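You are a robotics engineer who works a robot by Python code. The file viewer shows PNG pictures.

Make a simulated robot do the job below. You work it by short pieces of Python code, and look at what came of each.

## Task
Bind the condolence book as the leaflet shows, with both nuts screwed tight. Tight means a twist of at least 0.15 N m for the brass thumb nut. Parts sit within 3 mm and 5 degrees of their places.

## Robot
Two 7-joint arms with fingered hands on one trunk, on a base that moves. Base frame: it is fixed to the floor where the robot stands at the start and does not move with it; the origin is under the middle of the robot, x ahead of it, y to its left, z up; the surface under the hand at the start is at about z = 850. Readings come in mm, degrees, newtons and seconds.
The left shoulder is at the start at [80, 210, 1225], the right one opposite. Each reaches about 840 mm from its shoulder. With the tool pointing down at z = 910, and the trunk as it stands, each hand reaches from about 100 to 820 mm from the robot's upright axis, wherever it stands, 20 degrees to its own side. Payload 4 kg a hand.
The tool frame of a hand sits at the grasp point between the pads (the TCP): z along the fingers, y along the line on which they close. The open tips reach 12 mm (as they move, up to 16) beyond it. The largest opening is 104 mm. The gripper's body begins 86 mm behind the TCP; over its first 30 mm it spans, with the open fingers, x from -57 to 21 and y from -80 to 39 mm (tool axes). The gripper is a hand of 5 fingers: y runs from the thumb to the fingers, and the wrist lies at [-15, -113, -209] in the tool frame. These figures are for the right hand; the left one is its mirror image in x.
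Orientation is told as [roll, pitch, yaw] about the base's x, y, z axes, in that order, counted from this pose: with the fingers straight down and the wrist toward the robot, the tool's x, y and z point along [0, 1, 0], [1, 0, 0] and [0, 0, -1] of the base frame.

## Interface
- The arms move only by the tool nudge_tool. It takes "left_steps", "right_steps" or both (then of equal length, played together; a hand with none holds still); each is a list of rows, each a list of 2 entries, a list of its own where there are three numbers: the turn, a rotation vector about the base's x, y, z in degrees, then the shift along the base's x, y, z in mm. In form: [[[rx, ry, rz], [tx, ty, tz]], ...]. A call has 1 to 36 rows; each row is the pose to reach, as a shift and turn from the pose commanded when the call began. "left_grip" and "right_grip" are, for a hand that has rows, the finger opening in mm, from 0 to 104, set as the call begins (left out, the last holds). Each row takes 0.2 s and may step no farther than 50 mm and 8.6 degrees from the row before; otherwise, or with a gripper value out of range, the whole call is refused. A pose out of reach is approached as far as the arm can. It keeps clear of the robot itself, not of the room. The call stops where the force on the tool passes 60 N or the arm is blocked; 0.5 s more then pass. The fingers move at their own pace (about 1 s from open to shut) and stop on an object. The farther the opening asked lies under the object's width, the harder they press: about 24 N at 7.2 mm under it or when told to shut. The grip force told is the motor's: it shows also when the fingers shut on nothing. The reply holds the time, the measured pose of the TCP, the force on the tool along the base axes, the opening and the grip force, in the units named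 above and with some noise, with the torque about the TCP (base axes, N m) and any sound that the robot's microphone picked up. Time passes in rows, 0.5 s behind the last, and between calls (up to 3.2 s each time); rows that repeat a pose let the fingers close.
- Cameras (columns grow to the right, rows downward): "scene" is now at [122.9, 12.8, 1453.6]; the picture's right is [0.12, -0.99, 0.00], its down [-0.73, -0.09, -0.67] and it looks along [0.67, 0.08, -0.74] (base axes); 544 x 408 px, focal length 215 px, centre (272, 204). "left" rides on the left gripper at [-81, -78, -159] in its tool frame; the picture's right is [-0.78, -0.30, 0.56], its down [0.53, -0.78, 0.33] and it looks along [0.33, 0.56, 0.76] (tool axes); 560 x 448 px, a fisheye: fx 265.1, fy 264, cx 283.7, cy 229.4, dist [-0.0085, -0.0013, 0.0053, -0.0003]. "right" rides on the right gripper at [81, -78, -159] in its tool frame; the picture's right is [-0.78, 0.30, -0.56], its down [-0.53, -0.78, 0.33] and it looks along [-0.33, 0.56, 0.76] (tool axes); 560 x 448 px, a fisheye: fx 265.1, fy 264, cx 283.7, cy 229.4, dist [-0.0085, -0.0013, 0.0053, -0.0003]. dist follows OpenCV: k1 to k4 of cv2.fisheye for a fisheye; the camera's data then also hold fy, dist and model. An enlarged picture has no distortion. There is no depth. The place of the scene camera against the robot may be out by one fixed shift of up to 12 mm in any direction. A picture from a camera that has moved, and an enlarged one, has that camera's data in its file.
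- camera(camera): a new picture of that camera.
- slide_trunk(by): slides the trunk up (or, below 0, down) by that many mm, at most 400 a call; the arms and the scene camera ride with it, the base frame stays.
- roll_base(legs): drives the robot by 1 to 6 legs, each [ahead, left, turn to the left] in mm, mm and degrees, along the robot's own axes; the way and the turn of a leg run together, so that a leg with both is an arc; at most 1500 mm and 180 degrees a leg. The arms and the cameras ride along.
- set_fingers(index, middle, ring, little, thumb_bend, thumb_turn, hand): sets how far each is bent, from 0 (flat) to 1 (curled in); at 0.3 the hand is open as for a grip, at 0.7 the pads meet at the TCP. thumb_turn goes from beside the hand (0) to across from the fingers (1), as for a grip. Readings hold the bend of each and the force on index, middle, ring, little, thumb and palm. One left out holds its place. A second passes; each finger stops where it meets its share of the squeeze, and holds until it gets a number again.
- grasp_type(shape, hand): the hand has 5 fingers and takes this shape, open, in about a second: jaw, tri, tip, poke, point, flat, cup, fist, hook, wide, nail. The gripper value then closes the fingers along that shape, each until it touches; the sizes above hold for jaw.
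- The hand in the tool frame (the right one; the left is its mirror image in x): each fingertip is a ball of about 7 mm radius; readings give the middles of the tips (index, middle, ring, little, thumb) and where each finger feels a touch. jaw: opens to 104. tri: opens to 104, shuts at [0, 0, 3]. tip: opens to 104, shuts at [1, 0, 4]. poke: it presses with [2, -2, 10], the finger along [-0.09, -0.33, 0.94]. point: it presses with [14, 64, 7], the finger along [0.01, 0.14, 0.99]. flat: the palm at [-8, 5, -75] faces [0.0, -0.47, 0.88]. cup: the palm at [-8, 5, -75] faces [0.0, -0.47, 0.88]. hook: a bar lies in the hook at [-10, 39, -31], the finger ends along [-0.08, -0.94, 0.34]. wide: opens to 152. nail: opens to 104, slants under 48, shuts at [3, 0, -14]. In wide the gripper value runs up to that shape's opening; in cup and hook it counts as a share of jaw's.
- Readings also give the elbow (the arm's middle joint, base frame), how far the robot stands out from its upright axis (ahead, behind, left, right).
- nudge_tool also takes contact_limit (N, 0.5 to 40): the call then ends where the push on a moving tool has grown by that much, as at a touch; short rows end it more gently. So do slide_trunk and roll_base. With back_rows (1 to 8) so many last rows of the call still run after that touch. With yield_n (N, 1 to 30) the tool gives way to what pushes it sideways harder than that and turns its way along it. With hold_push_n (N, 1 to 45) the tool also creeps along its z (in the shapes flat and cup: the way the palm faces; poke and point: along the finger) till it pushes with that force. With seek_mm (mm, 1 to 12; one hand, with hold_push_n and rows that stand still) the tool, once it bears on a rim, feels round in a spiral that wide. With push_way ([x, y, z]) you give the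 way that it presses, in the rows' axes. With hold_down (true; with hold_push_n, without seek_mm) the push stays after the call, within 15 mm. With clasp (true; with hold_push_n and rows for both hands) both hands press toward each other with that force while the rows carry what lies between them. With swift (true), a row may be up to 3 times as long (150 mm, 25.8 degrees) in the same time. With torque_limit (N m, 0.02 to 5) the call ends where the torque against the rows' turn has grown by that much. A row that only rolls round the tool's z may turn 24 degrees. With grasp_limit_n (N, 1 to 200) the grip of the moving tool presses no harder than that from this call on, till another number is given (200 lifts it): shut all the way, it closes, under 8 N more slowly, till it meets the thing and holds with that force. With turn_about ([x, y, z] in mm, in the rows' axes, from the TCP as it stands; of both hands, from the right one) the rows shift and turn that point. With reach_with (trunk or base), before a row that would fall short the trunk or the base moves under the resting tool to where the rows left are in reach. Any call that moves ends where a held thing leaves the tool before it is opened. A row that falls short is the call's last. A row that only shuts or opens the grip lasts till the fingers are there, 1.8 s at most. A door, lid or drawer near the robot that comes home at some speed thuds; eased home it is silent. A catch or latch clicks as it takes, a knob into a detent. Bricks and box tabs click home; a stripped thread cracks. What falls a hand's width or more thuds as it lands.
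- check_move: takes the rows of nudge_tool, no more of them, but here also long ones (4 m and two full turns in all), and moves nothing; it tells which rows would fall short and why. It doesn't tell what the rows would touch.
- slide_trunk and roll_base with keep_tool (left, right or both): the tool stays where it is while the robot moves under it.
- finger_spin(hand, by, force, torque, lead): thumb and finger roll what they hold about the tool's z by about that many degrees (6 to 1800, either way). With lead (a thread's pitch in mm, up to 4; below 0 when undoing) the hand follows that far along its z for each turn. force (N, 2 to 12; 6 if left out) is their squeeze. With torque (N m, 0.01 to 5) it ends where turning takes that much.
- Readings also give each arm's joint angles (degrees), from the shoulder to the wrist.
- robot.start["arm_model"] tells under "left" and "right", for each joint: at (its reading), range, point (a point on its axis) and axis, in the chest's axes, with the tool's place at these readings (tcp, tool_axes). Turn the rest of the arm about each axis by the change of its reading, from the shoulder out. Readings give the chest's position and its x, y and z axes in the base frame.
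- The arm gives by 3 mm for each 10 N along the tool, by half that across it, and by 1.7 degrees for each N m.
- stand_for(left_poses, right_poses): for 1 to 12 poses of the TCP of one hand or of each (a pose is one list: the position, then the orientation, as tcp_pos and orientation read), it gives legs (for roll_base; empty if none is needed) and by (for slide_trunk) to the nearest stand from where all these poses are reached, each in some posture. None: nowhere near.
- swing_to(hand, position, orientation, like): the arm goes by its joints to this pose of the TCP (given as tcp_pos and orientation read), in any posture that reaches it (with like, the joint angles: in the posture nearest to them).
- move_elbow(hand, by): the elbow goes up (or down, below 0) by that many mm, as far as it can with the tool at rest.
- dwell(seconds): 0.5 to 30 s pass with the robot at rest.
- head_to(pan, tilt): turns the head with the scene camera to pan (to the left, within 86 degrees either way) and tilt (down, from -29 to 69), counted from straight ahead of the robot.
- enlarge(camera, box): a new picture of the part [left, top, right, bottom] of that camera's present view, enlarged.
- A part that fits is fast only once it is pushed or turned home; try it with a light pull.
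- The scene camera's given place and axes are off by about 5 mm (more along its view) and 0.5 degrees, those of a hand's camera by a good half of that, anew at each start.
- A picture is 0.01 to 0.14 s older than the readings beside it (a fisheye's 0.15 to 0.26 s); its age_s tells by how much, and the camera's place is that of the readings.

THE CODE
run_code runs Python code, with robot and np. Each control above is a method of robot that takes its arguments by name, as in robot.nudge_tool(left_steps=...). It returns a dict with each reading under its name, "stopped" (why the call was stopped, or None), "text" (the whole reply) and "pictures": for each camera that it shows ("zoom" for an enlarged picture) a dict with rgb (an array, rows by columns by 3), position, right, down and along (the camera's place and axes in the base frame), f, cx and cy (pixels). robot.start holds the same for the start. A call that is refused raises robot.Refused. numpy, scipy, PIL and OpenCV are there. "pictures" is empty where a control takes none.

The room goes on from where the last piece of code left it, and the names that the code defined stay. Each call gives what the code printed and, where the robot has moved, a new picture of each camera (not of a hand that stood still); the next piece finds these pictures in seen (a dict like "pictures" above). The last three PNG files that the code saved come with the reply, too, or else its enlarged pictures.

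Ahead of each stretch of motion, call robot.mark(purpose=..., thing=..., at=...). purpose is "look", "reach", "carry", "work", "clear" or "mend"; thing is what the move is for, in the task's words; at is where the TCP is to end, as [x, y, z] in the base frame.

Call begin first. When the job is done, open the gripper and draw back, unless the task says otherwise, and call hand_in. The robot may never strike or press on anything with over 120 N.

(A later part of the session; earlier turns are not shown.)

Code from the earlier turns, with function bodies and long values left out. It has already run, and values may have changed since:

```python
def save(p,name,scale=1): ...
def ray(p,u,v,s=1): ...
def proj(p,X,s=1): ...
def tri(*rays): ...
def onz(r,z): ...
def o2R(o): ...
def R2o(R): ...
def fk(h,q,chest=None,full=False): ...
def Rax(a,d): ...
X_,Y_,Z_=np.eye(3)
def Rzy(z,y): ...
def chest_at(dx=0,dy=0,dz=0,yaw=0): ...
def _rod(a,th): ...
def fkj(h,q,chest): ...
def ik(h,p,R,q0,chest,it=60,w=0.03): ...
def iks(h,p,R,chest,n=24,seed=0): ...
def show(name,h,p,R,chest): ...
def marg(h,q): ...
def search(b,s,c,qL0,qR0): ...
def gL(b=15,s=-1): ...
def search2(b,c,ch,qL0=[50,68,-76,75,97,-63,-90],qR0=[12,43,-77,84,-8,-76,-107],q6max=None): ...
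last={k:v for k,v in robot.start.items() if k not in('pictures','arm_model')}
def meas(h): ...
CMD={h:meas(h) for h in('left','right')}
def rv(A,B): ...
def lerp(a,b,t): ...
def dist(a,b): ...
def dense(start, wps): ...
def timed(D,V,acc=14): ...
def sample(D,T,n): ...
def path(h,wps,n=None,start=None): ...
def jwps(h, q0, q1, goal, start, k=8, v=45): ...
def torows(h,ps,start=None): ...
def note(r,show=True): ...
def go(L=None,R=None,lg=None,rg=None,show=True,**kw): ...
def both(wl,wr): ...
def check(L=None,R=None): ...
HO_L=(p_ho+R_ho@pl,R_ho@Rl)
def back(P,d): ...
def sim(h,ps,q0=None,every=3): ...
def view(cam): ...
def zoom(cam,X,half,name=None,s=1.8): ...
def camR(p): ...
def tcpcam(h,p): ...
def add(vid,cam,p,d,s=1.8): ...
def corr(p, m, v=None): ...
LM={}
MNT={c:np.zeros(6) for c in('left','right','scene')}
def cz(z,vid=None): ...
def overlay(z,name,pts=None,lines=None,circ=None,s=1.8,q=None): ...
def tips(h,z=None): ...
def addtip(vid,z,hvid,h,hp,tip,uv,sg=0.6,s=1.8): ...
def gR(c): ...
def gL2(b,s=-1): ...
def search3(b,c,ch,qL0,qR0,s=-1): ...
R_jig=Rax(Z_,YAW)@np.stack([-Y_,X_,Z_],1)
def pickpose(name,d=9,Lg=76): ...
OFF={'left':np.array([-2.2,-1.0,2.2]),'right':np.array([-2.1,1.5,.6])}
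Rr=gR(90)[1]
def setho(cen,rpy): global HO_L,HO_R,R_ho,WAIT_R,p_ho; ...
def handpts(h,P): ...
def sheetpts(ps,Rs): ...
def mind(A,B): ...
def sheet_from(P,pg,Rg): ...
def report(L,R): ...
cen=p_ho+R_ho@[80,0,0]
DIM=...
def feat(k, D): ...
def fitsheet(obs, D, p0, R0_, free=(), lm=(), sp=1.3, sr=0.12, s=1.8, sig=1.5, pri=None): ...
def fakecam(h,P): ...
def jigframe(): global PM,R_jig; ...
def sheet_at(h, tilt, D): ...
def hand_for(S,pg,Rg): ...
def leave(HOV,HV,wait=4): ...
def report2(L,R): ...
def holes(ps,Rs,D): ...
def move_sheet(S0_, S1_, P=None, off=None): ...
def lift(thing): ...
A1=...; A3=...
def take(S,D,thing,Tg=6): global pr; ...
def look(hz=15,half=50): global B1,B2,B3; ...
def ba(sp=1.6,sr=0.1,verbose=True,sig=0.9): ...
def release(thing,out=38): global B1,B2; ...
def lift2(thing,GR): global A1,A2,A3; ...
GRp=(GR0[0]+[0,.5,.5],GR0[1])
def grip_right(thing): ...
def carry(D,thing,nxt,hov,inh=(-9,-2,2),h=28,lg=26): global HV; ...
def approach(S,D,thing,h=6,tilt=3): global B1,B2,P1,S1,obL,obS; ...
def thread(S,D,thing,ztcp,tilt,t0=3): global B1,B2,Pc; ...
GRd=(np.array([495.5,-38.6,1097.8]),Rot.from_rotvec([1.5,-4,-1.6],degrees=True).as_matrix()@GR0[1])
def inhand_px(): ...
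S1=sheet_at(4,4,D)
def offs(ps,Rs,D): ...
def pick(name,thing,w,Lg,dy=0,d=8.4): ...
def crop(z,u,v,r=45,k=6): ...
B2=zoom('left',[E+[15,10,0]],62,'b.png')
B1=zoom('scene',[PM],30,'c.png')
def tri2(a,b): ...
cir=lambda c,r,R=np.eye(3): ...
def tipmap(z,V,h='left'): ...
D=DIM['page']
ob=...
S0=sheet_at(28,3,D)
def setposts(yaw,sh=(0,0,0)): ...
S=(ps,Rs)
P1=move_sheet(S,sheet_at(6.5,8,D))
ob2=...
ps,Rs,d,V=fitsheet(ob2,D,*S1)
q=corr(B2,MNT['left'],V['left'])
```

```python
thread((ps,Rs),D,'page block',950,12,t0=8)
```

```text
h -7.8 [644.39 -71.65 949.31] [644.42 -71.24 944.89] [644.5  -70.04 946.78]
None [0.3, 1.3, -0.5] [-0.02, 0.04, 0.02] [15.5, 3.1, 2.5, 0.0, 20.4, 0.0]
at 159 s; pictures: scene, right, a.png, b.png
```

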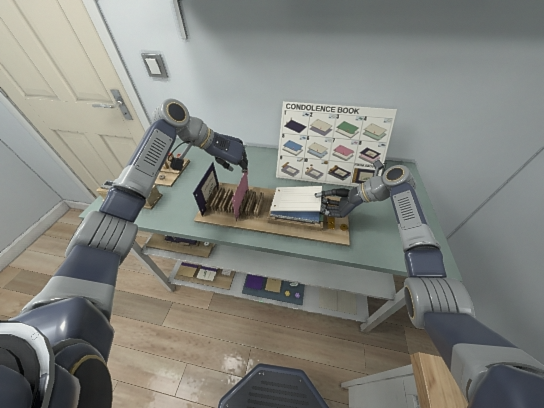

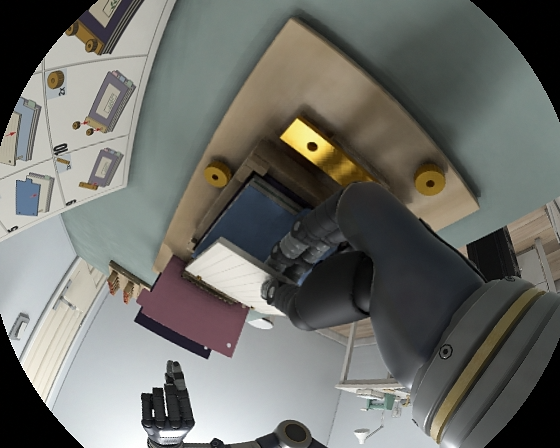

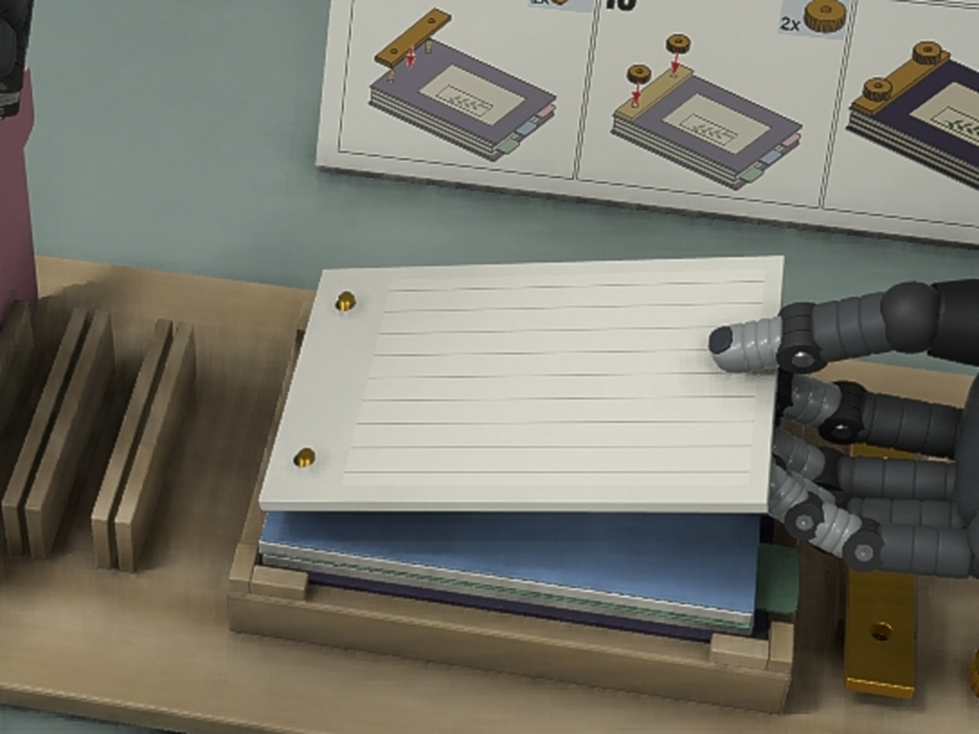

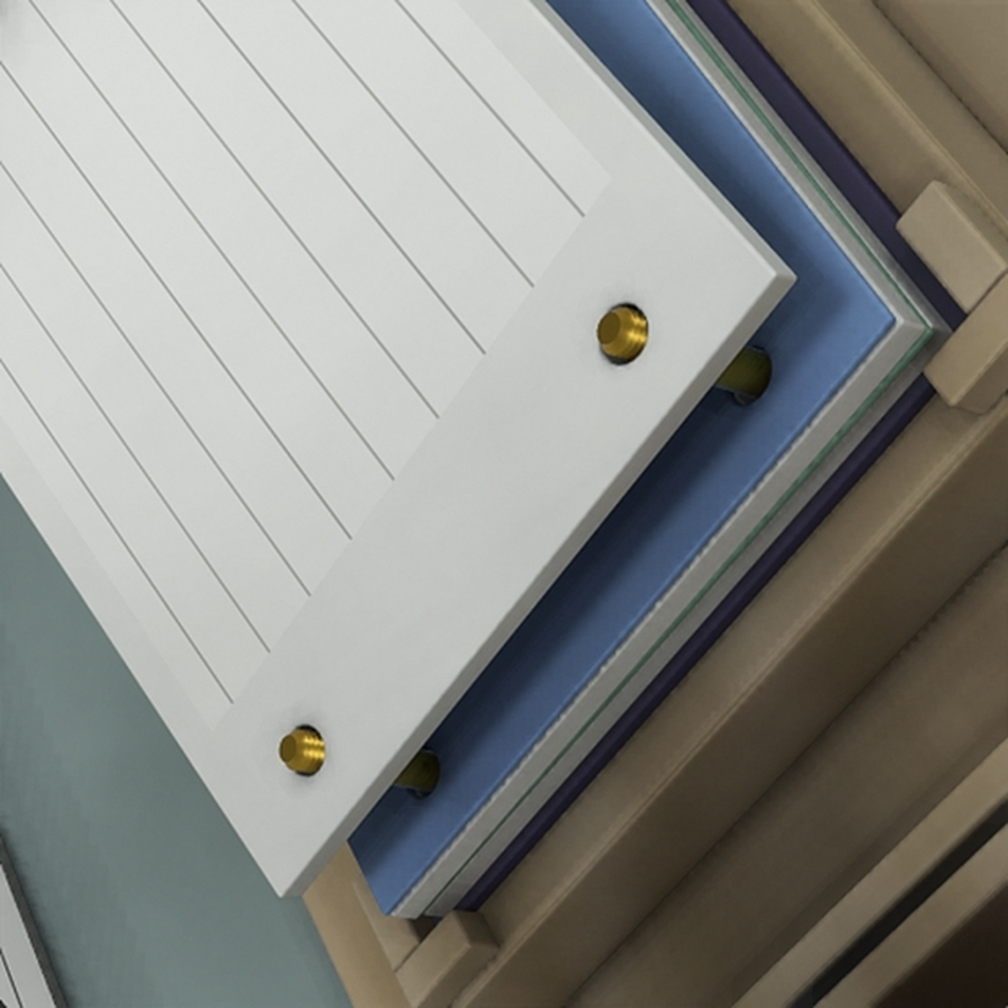

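```python
def release(thing,out=38,rg=12):
    Pc=CMD['right'];tl=-np.degrees(np.arcsin(Pc[1][2,2]));Rf=R_jig@Rax(Y_,-max(7,tl))@Rr
    P2=(Pc[0]+R_jig@[2,0,3.5],lerp(Pc,(Pc[0],Rf),.6)[1]);P3=(Pc[0]+R_jig@[out,0,5],Rf)
    robot.mark(purpose='clear',thing=thing,at=[float(x) for x in P3[0]])
    r=go(None,path('right',[(*P2,8,2),(*P3,9)]),rg=rg,show=False);print(r['stopped'],r['right_contact_force'],r['right_finger forces'],[k for k in r if 'sound' in k or 'heard' in k],r['text'][-200:] if 'sound' in r['text'] else '')
    global B1,B2
    B1=zoom('scene',[[645,0,910]],48,'a.png');B2=zoom('left',[PM+[0,0,-10]],55,'b.png')
release('page block',36)
B3=zoom('left',[pickpose('pink',0,80)[0]+[0,-3,0]],110,'c.png')
```

```text
None [-0.3, 0.2, 0.2] [0.0, 0.0, 0.0, 0.1, 0.0, 0.0] []
at 161 s; pictures: scene, right, a.png, b.png, c.png
```

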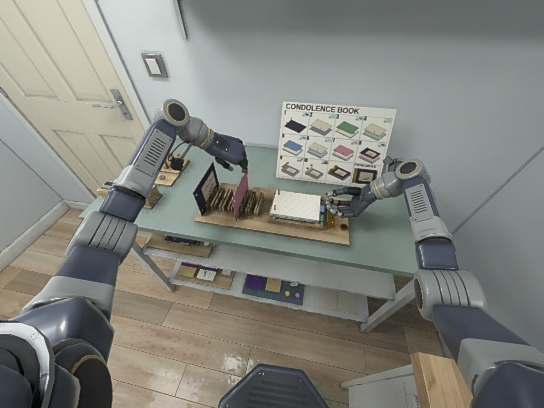

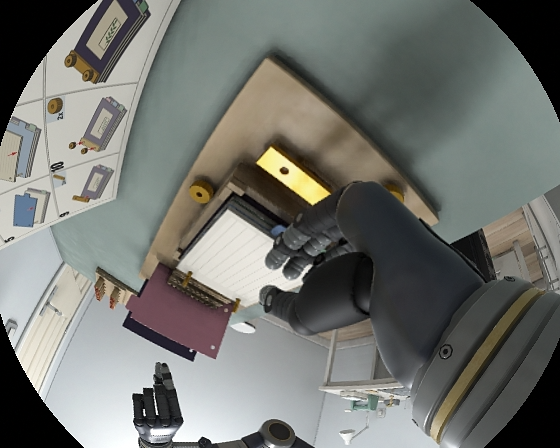

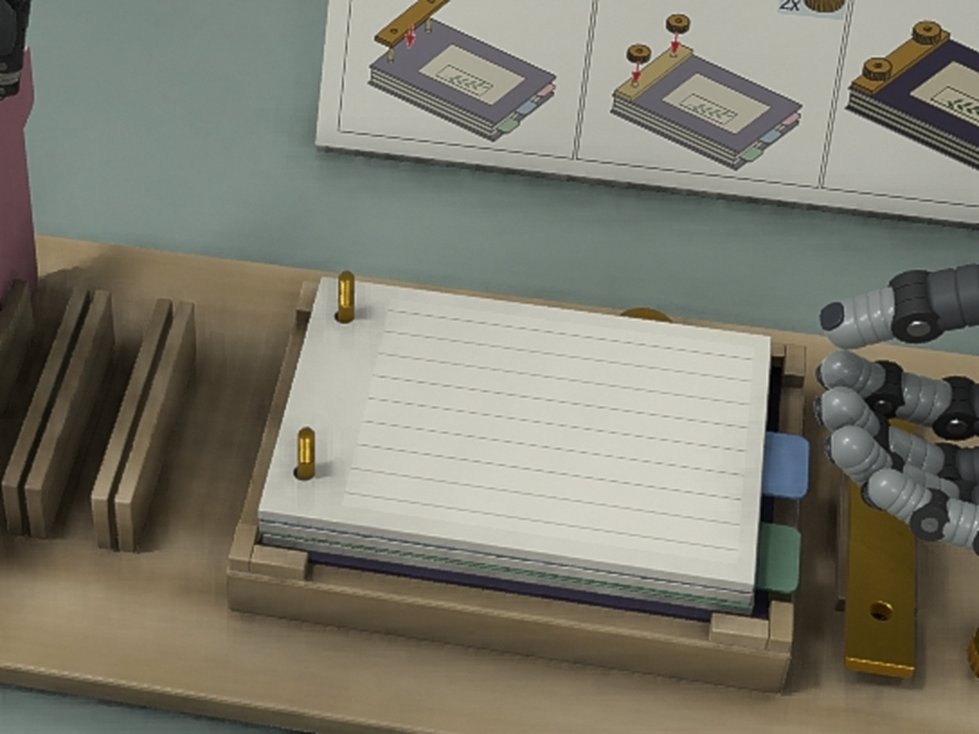

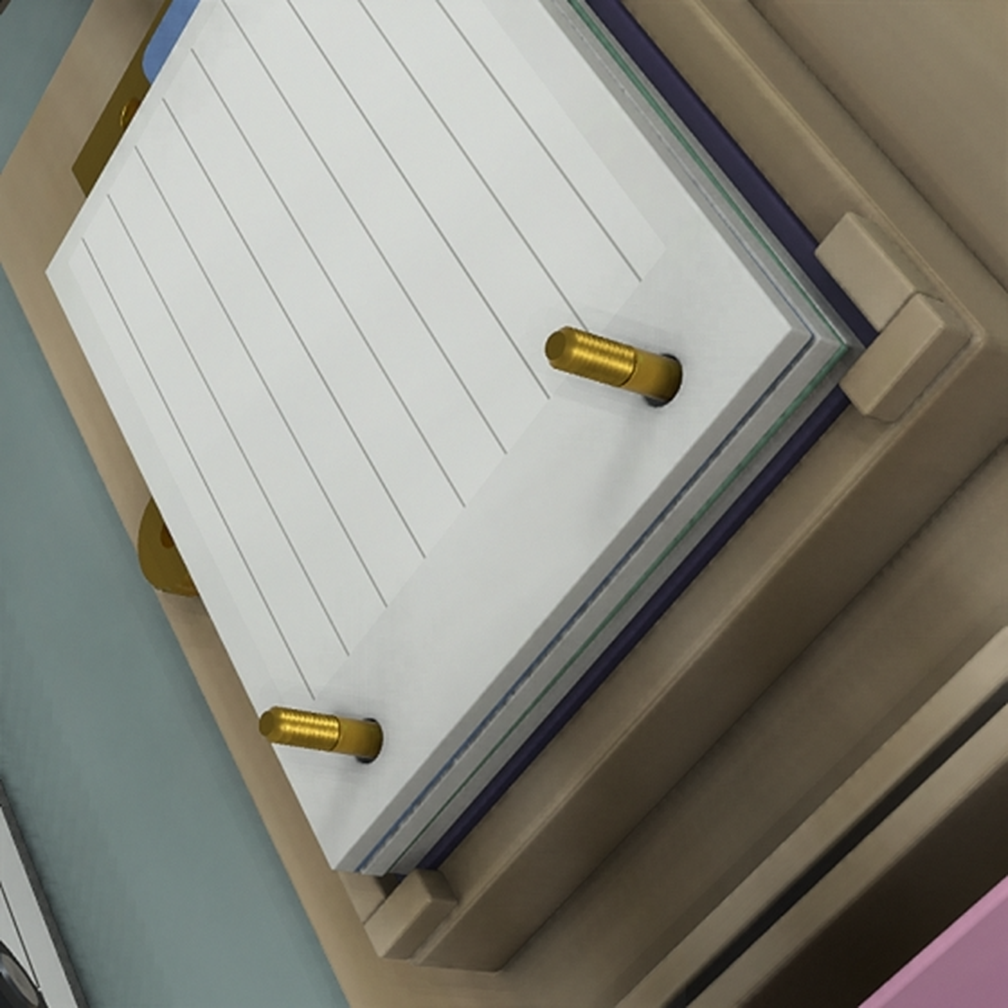

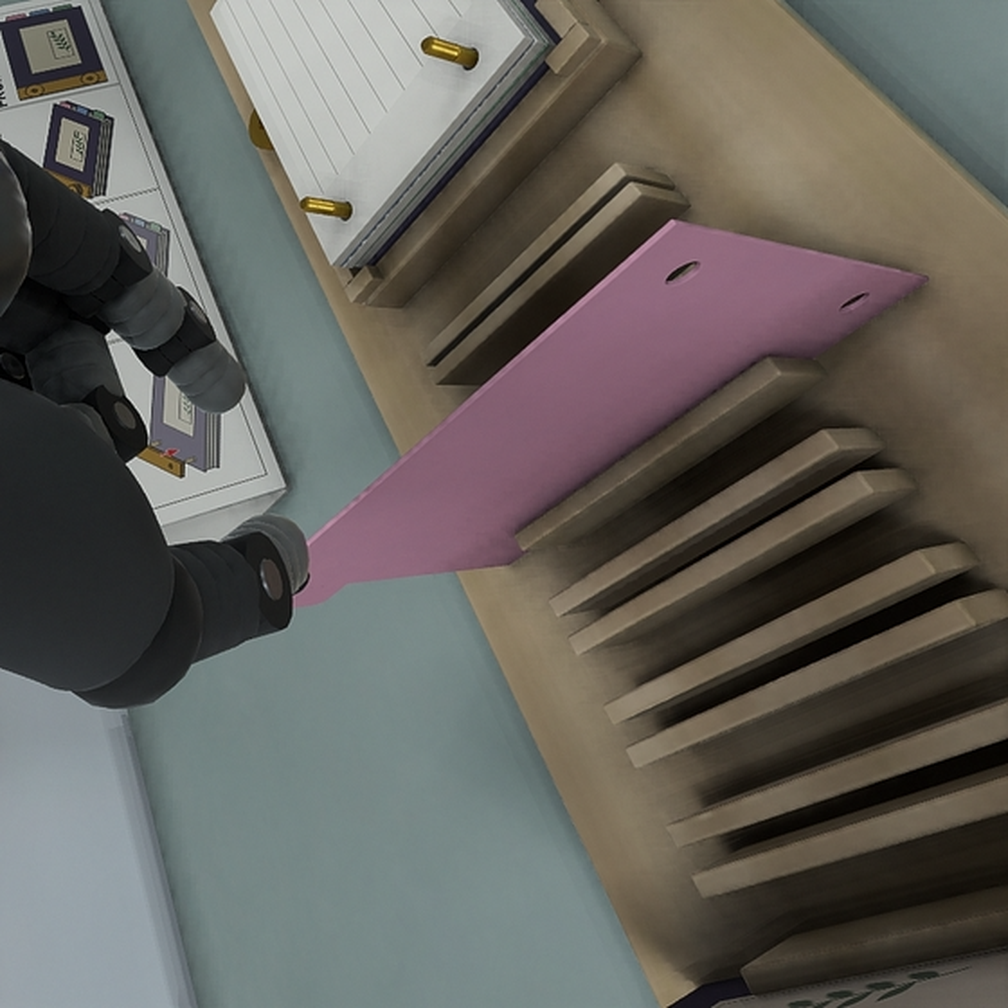

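```python
q=corr(B3,MNT['left'],V['left'])
print(proj(q,[LM['PN'],LM['PF'],LM['pink top near'],LM['pink bot near']],1.8))
print(onz(*ray(q,674,220,1.8),978.2) if False else '')
o,dn=ray(q,674,220,1.8);a=o+dn*(978.2-o[2])/dn[2];o,dn=ray(q,310,541,1.8);b=o+dn*(978.2-o[2])/dn[2];print(a,b,np.degrees(np.arctan2(b[1]-a[1],b[0]-a[0])))
G=pickpose('pink',8.4,80);print(G[0],'edge y at grasp',a[1]+(b[1]-a[1])*(G[0][0]-a[0])/(b[0]-a[0]))
print(GRd,GRp,HO_L,cen)
```

```text
[[423.96  43.06]
 [302.59 202.16]
 [681.59 232.48]
 [924.51 273.96]]

[573.27 200.3  978.2 ] [701.21 191.45 978.2 ] -3.954534661973918
[653.57 197.1  969.78] edge y at grasp 194.74478597941618
(array([ 495.5,  -38.6, 1097.8]), array([[ 0.37,  0.68, -0.64],
       [ 0.37,  0.52,  0.77],
       [ 0.85, -0.52, -0.06]])) (array([ 495.78,  -39.93, 1096.4 ]), array([[ 0.42,  0.62, -0.66],
       [ 0.41,  0.52,  0.75],
       [ 0.81, -0.58, -0.04]])) (array([ 463.15,   33.74, 1125.54]), array([[ 0.84, -0.53, -0.15],
       [-0.45, -0.51, -0.73],
       [ 0.31,  0.68, -0.66]])) [ 440.   10. 1090.]
at 161 s; pictures: none, as the robot has not moved
```

```python
ok=pick('pink','pink divider',26,80,dy=-2.2);print(ok)
if ok: r=lift2('pink divider',GRd)
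```

```text
down F [-0.2, 0.7, 0.1] [0.0, 0.1, 0.0, 0.1, 0.0, 0.0] None 25.6 [-0.47  0.2   0.62]
shut 0.1 [10.6, 0.0, 0.0, 0.0, 10.3, 0.0] [[-1.5, 1.9, 4.3], [7.8, -4.1, -47.7], [24.5, -6.5, -55.4], [35.9, -9.0, -62.8], [0.0, -8.8, 2.7]] [0.4, -0.7, -0.1]
True
left [ 462.7   34.5 1127.8] err [-0.45  0.76  2.26] [-0.11 -0.1  -0.26] F [-0.7, 0.3, -0.4] M [0.02, 0.01, -0.02] w 0.1 23.8 ff [23.4, 0.0, 0.1, 0.0, 23.6, 0.1] q [  21.   59.  -34.   65.  121. -105.  -85.]
right [ 495.   -38.  1099.7] err [-0.5  0.6  1.9] [-0.1  -0.15 -0.17] F [1.2, -0.5, 0.0] M [-0.03, -0.04, -0.01] w 36.3 0.0 ff [0.0, 0.0, 0.0, 0.1, 0.0, 0.0] q [  16.   48.  -16.   70.   86. -104.   47.]
t 168.2 [4.8, -0.2, 1225.2] {'left_touch': [[-0.9, -0.1, 3.3], None, None, None, [-1.1, -2.7, 3.5]], "left joints allow a turn about the tool's z of": [80.0, -270.0], "right joints allow a turn about the tool's z of": [70.0, -100.0]}
15 5
at 168 s; pictures: scene, right, left, a.png, b.png
```

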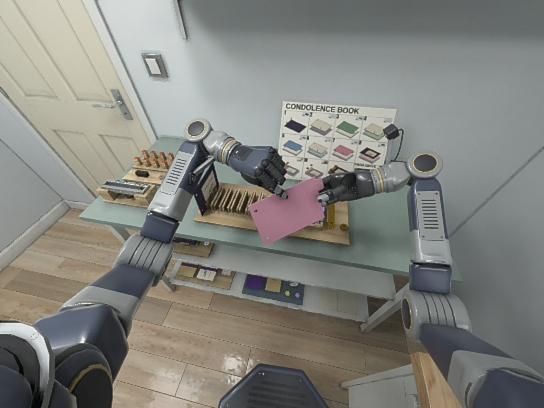

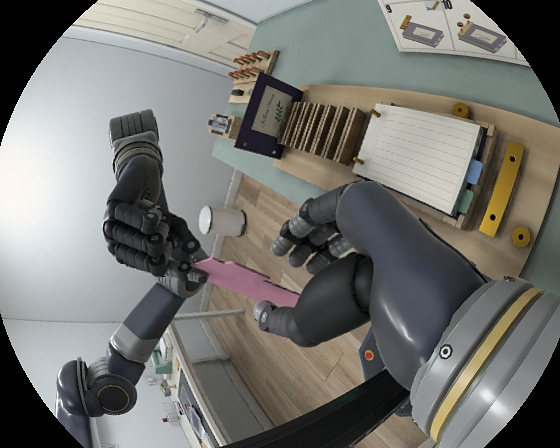

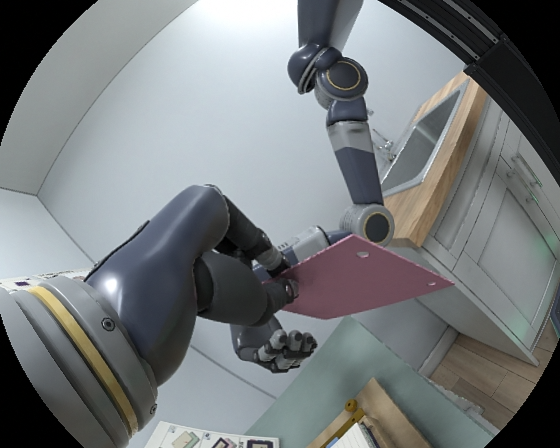

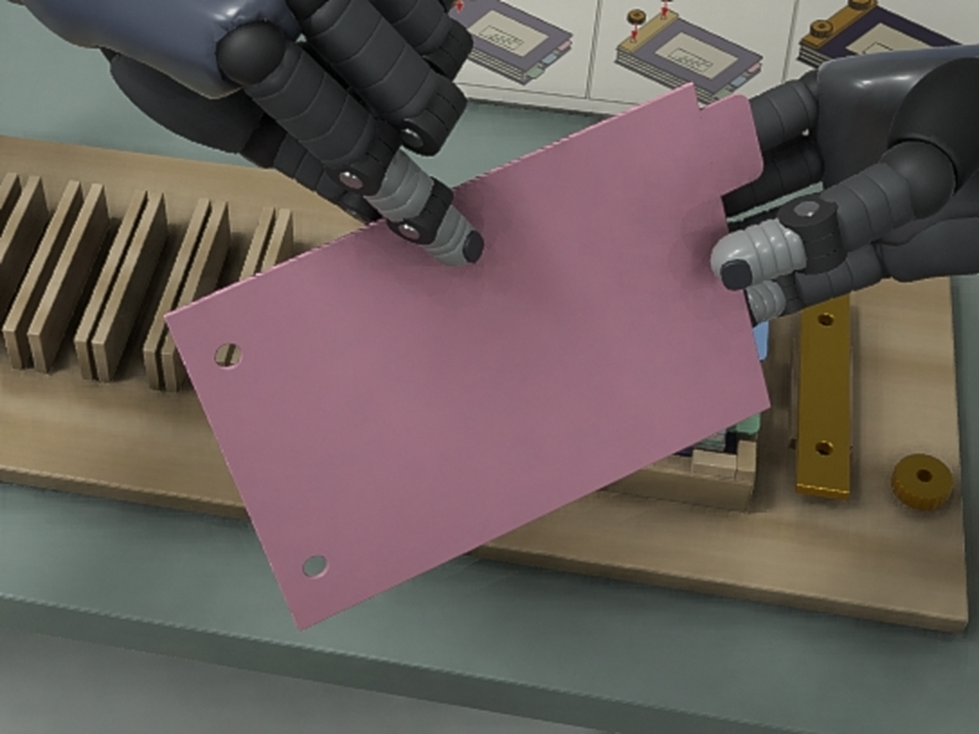

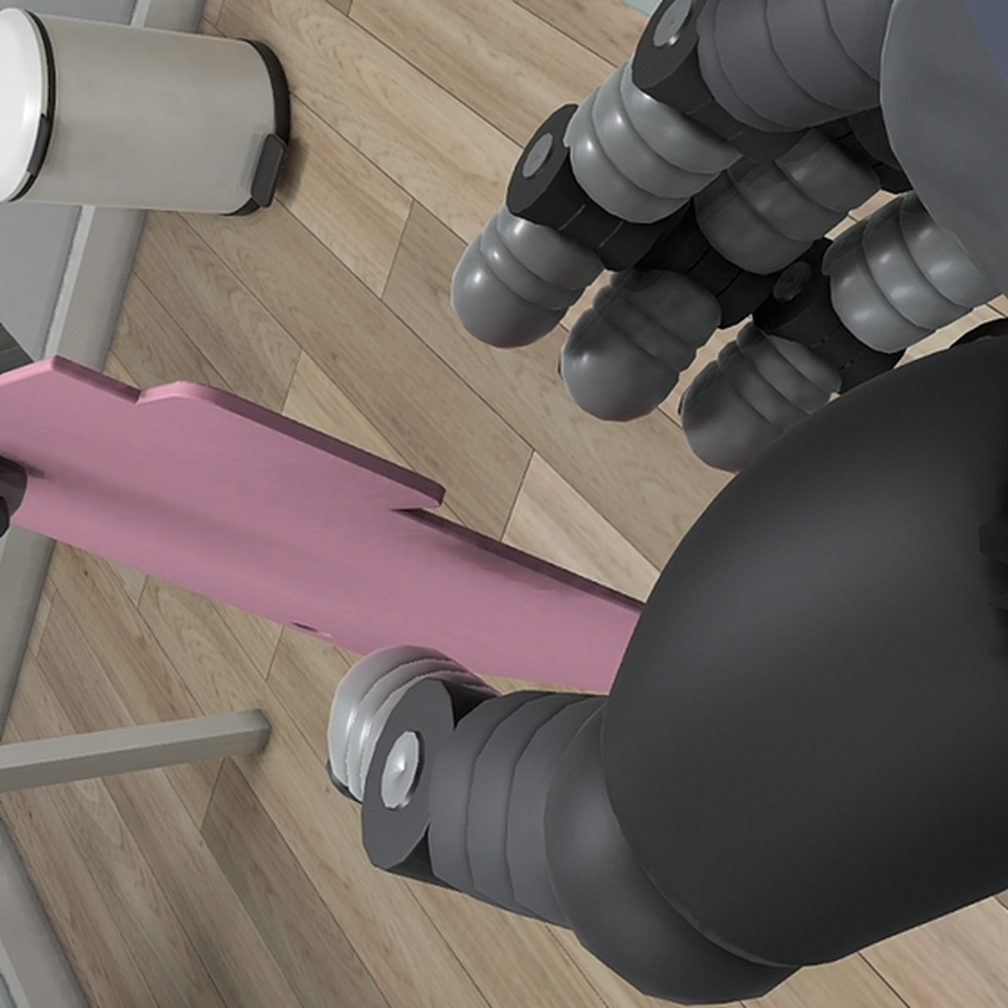

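```python
D=DIM['div']
Rg0=GRd[1]@Rr.T;p00=GRd[0]-Rg0@[154,8,0]
ps,Rs,d,V=fitsheet([(A1,{'stu':(165,315),'ftu':(692,83),'fbu':(770,405),'sbu':(300,629),'htu':(228,355),'hbu':(314,566)}),(A3,{'ftu':(50,365),'htu':(307,626)})],D,p00,Rg0)
T,q=tipmap(A3,V,'right');print((T-ps)@Rs)
pt,Rt=tcpcam('right',A3);print(Rs.T@(pt-ps),Rs.T@rv(Rt@Rr.T,Rs))
```

```text
rms 1.25 [('scene', 'ftu', [-2.6, -1.0])] {}
   right [-17.5    0.62  -1.87   0.27   0.03  -0.16]
   scene [ 17.5   -0.62   1.87 -19.6   -1.8    0.16]
[[  9.54  36.49 -43.15]
 [  5.69  20.41 -43.95]
 [  3.27   2.53 -46.  ]
 [  9.88 -14.18 -50.74]
 [ 23.26  25.12   4.51]]
[ 29.09  31.2  -34.31] [  3.33  17.5  -17.02]
at 168 s; pictures: none, as the robot has not moved
```

```python
ps,Rs,d,V=fitsheet([(A1,{'stu':(165,315),'ftu':(692,83),'fbu':(770,405),'sbu':(300,629),'htu':(228,355),'hbu':(314,566)}),(A3,{'ftu':(50,365),'hbu':(307,626)})],D,p00,Rg0)
T,q=tipmap(A3,V,'right');print((T-ps)@Rs)
pt,Rt=tcpcam('right',A3);print(Rs.T@(pt-ps),Rs.T@rv(Rt@Rr.T,Rs))
```

```text
rms 0.7 [] {}
   right [ 0.94 -0.06  0.3  -0.05 -0.01  0.02]
   scene [-0.94  0.06 -0.3   0.06  0.07 -0.05]
[[145.59   8.2  -30.72]
 [146.79  -8.23 -29.12]
 [150.05 -26.08 -28.34]
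 [161.85 -40.38 -29.69]
 [155.91   8.21  19.1 ]]
[153.98   4.79  -5.91] [-7.02 10.42 -0.83]
at 168 s; pictures: none, as the robot has not moved
```

```python
Pg=(CMD['right'][0]+Rs@[-.5,2.5,5.2],CMD['right'][1])
robot.mark(purpose='reach',thing='pink divider',at=[float(x) for x in Pg[0]])
r=go(None,[Pg]*4,rg=0,show=False);print(r['right_width'],r['right_finger forces'],r['right_fingertips'],r['right_contact_force'],r['left_contact_force'],r.get('right_touch'),r['left_finger forces'])
A1=zoom('scene',[cen+[-10,0,0]],62,'a.png');A3=zoom('right',[Pg[0]],70,'b.png')
```

```text
9.7 [0.1, 0.0, 0.4, 0.1, 0.0, 0.0] [[6.3, 12.2, 3.7], [-10.9, 11.4, 3.7], [-28.3, 6.0, 1.2], [-43.3, 9.7, -12.2], [-0.3, -11.9, 2.6]] [0.1, 0.3, -0.1] [0.1, -0.2, -0.3] [None, None, [-28.4, 0.1, 2.3], None, None] [24.0, 0.0, 0.1, 0.0, 23.5, 0.1]
at 169 s; pictures: scene, right, a.png, b.png
```

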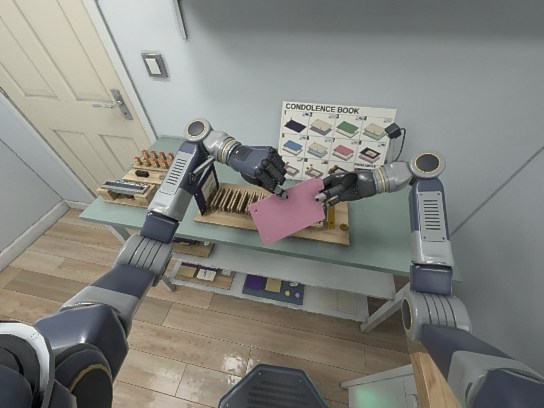

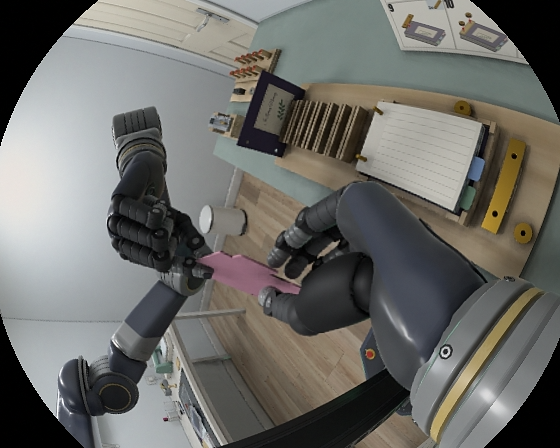

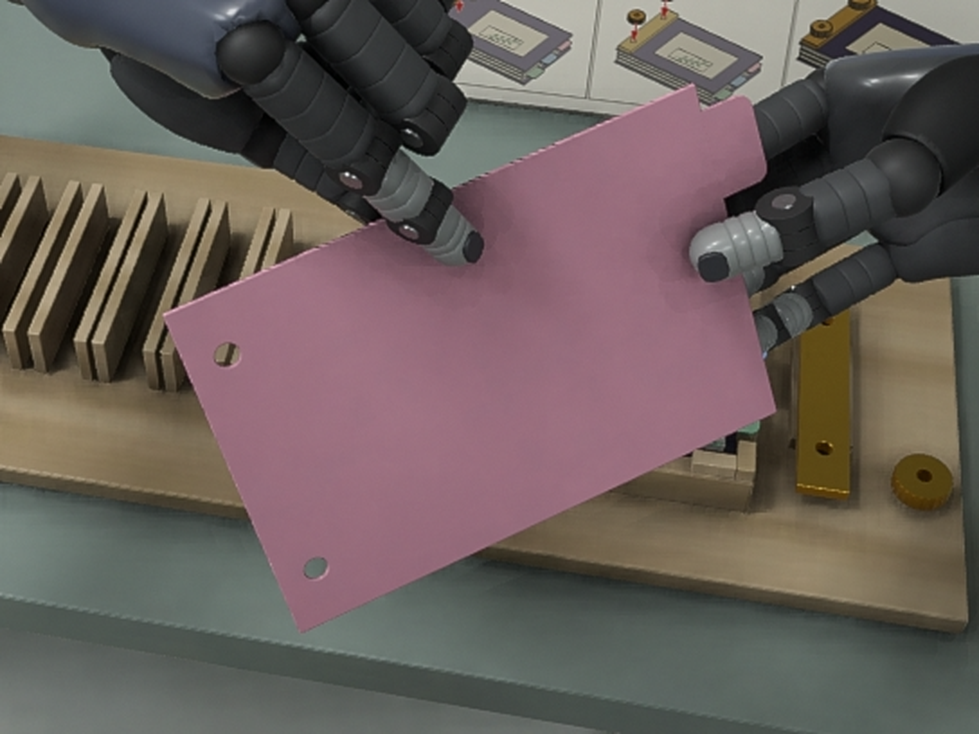

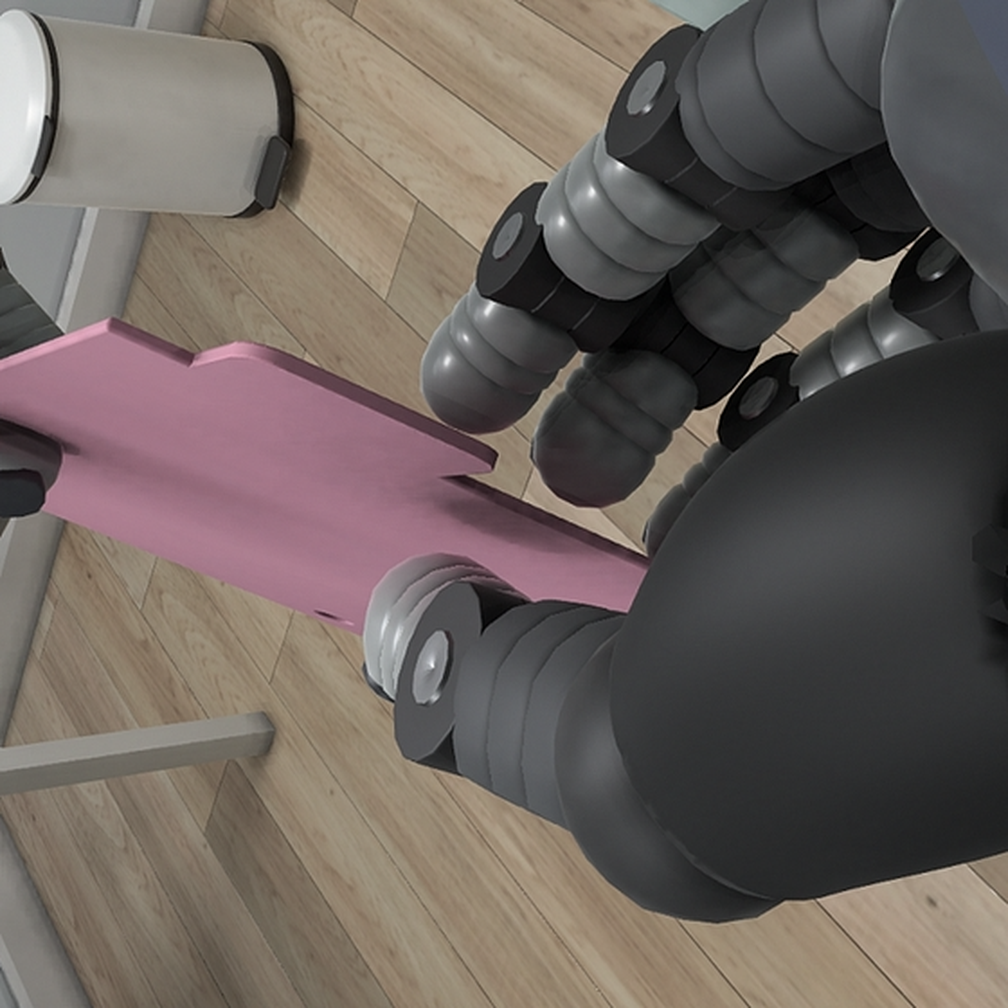

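```python
ok=grip_right('pink divider');print(ok,last.get('right_touch'),last['left_finger forces'])
A1=zoom('scene',[cen+[-10,0,0]],62,'a.png');A3=zoom('right',[Pg[0]],70,'b.png')
```

```text
0.3 [12.0, 5.5, 1.4, 0.0, 18.5, 0.1] [[3.2, 6.5, 3.4], [-10.8, 4.8, 3.7], [-27.0, 3.4, -1.7], [-42.9, 4.5, -12.8], [1.1, -4.8, 1.7]] [-0.6, 1.7, 0.6] [0.0, -3.2, -1.0]
True [[3.5, 1.7, 3.3], [-10.1, 0.2, 2.5], [-26.5, -1.7, 0.0], None, [0.2, 0.0, 1.7]] [23.0, 0.0, 0.1, 0.2, 22.7, 0.0]
at 170 s; pictures: scene, right, a.png, b.png
```

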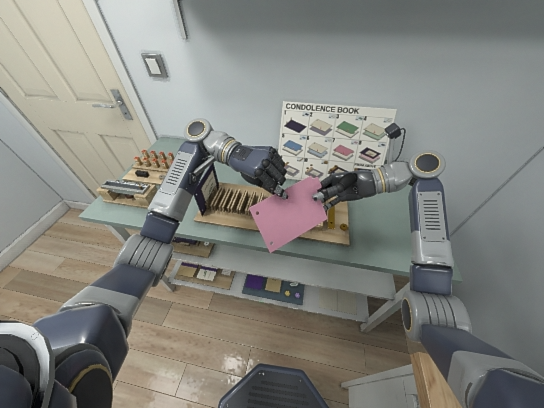

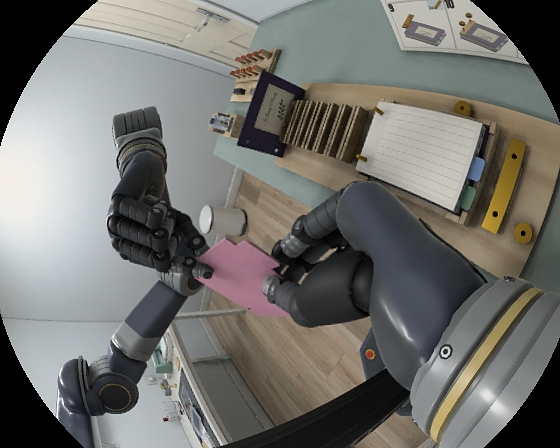

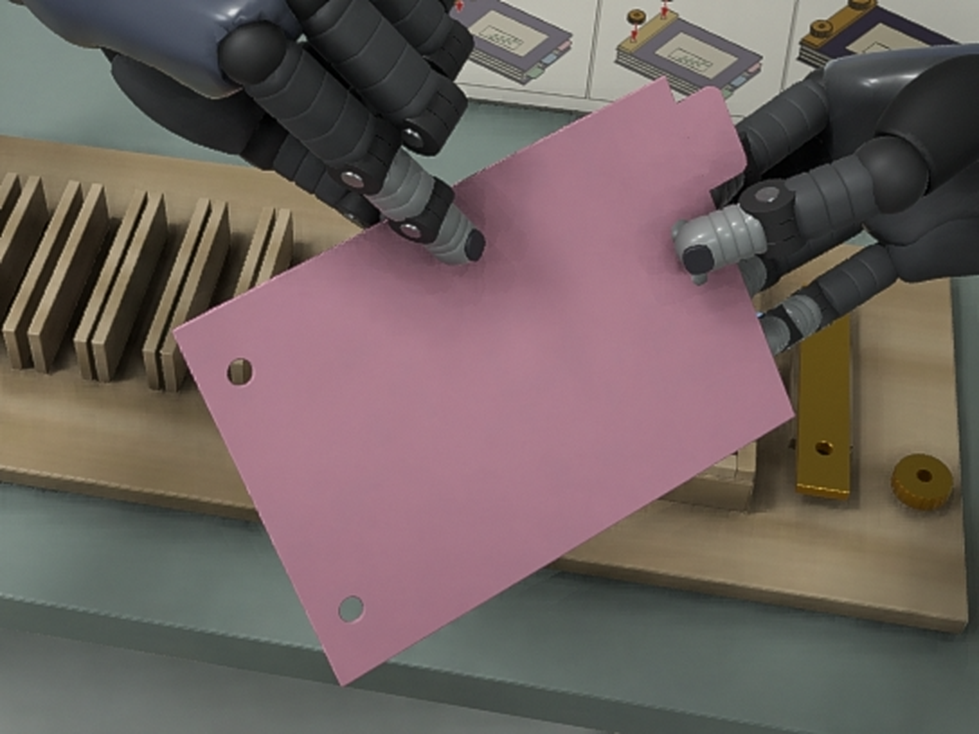

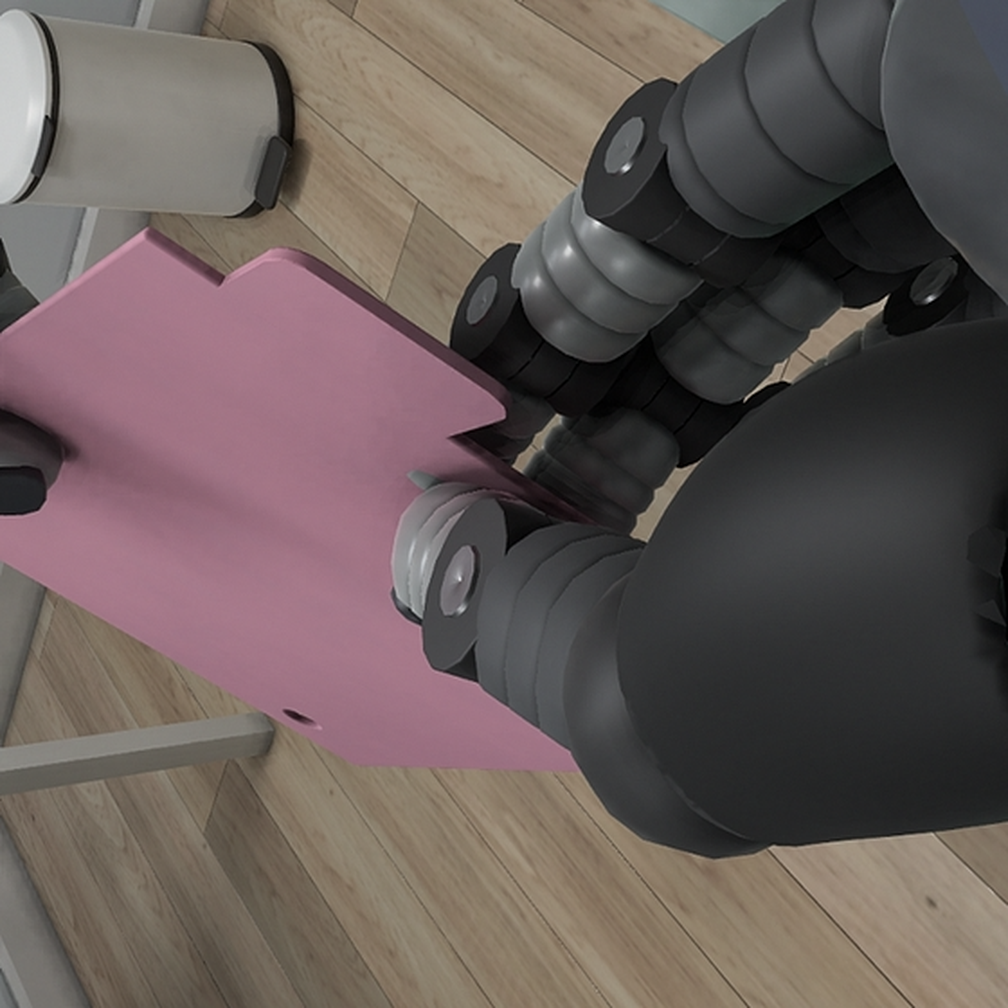

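```python
ps,Rs,d,V=fitsheet([(A1,{'stu':(173,332),'ftu':(665,78),'fbu':(794,414),'sbu':(343,686),'htu':(239,371),'hbu':(351,609)}),(A3,{'ftu':(149,238),'hbu':(302,718),'sbu':(357,765)})],D,ps,Rs)
T,q=tipmap(A3,V,'right');print((T-ps)@Rs)
pt,Rt=tcpcam('right',A3);print(Rs.T@(pt-ps),Rs.T@rv(Rt@Rr.T,Rs))
print(LM['cover top near'],LM['cover top far'],LM['cover bot near'])
```

```text
rms 3.8 [('scene', 'stu', [-0.6, 4.4]), ('scene', 'ftu', [8.7, 0.5]), ('scene', 'sbu', [-6.2, -7.5]), ('scene', 'htu', [0.9, 5.1]), ('scene', 'hbu', [-3.6, -4.4])] {}
   right [ 2.01 -1.5   1.52 -0.08  0.09  0.18]
   scene [-2.01  1.5  -1.52  0.2   0.06 -0.12]
[[154.76  12.84  -4.37]
 [154.2   -1.23  -3.57]
 [159.23 -17.61  -3.75]
 [169.7  -33.65  -6.94]
 [157.43   9.94   6.56]]
[156.09   8.18   0.94] [ 3.94  5.2  -1.63]
[581.25 328.12 984.32] [747.65 315.65 984.46] [582.22 328.33 864.71]
at 170 s; pictures: none, as the robot has not moved
```

```python
ps1,Rs1,d,V=fitsheet([(A1,{'stu':(173,332),'ftu':(665,78),'fbu':(794,414),'sbu':(343,686),'htu':(239,371),'hbu':(351,609)})],D,ps,Rs)
pt,Rt=tcpcam('right',A3);print(Rs1.T@(pt-ps1),Rs1.T@rv(Rt@Rr.T,Rs1))
A1=zoom('scene',[cen+[-10,0,0]],62,'a.png');A3=zoom('right',[Pg[0]],70,'b.png')
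```

```text
rms 0.89 [] {}
   scene [-0. -0.  0.  0. -0. -0.]
[152.95   5.84   2.93] [ 7.18  2.25 -1.06]
at 170 s; pictures: a.png, b.png
```

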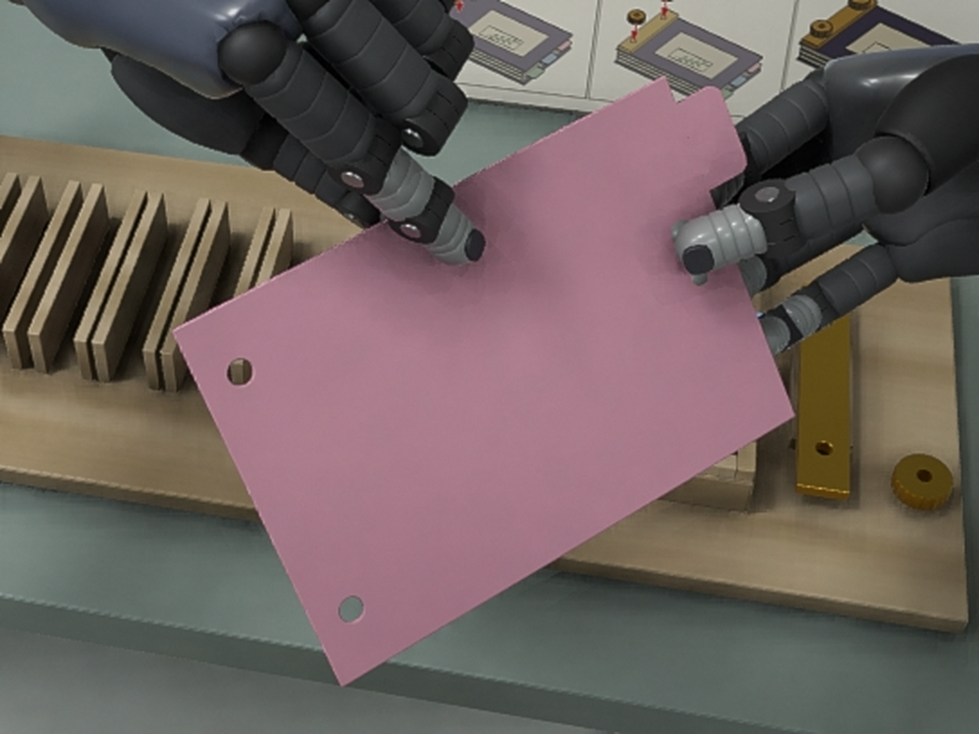

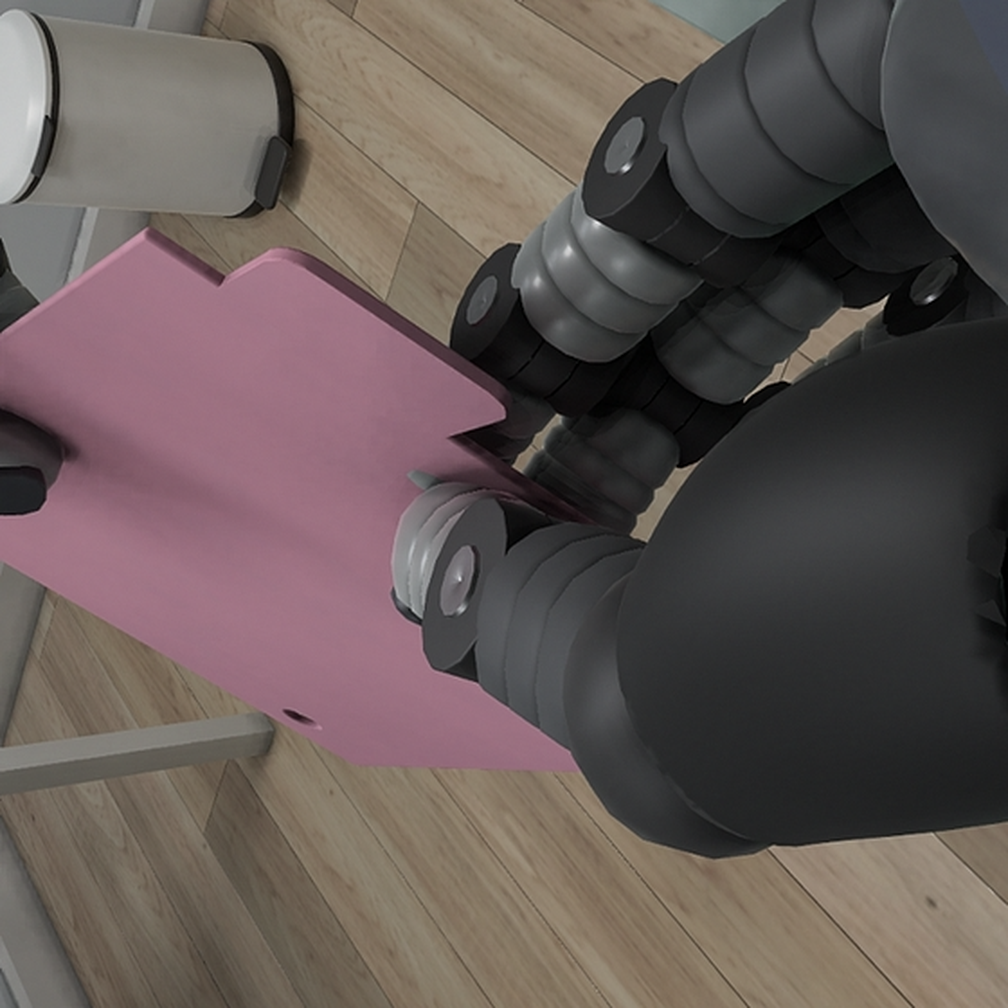

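```python
S0=carry(D,'pink divider',pickpose('pink',d=8.4,Lg=80),np.array([0,0,70]),inh=(-9,-3,2),h=26,lg=26)
look(18,50)
```

```text
left [ 653.5  199.3 1039.8] err [-1.27  0.7   2.22] [ 0.12  0.19 -0.2 ] F [-0.2, 0.5, 0.5] M [0.0, -0.01, -0.01] w 28.2 0.0 ff [0.0, 0.0, 0.1, 0.0, 0.0, 0.0] q [ 31.  72. -46.  54.  83. -85. -90.]
right [647.8 -76.5 961.5] err [-1.03  0.08  1.38] [-0.24 -0.03 -0.14] F [-0.1, 0.1, -0.8] M [-0.01, 0.01, 0.01] w 0.0 23.9 ff [14.4, 4.8, 2.0, 0.0, 21.1, 0.1] q [ 15.  51. -18.  46.  66. -85.  90.]
t 175.1 [4.4, 0.1, 1225.0] {'left_mean force': [0.09, -0.5, -0.17], 'right_mean force': [0.23, 0.0, -0.21], 'right_touch': [[7.7, 2.0, 2.6], [-10.6, -1.1, 3.1], [-25.5, -3.3, -1.5], None, [-0.3, -1.3, 2.2]], "left joints allow a turn about the tool's z of": [80.0, -270.0], "right joints allow a turn about the tool's z of": [30.0, -120.0]}
[[7.2, 6.3, 4.9], [-12.5, 4.1, 4.1], [-26.8, 2.0, -0.1], [-42.9, 4.5, -12.8], [1.1, -4.8, 1.7]]
at 175 s; pictures: scene, right, left, a.png, b.png, c.png
```

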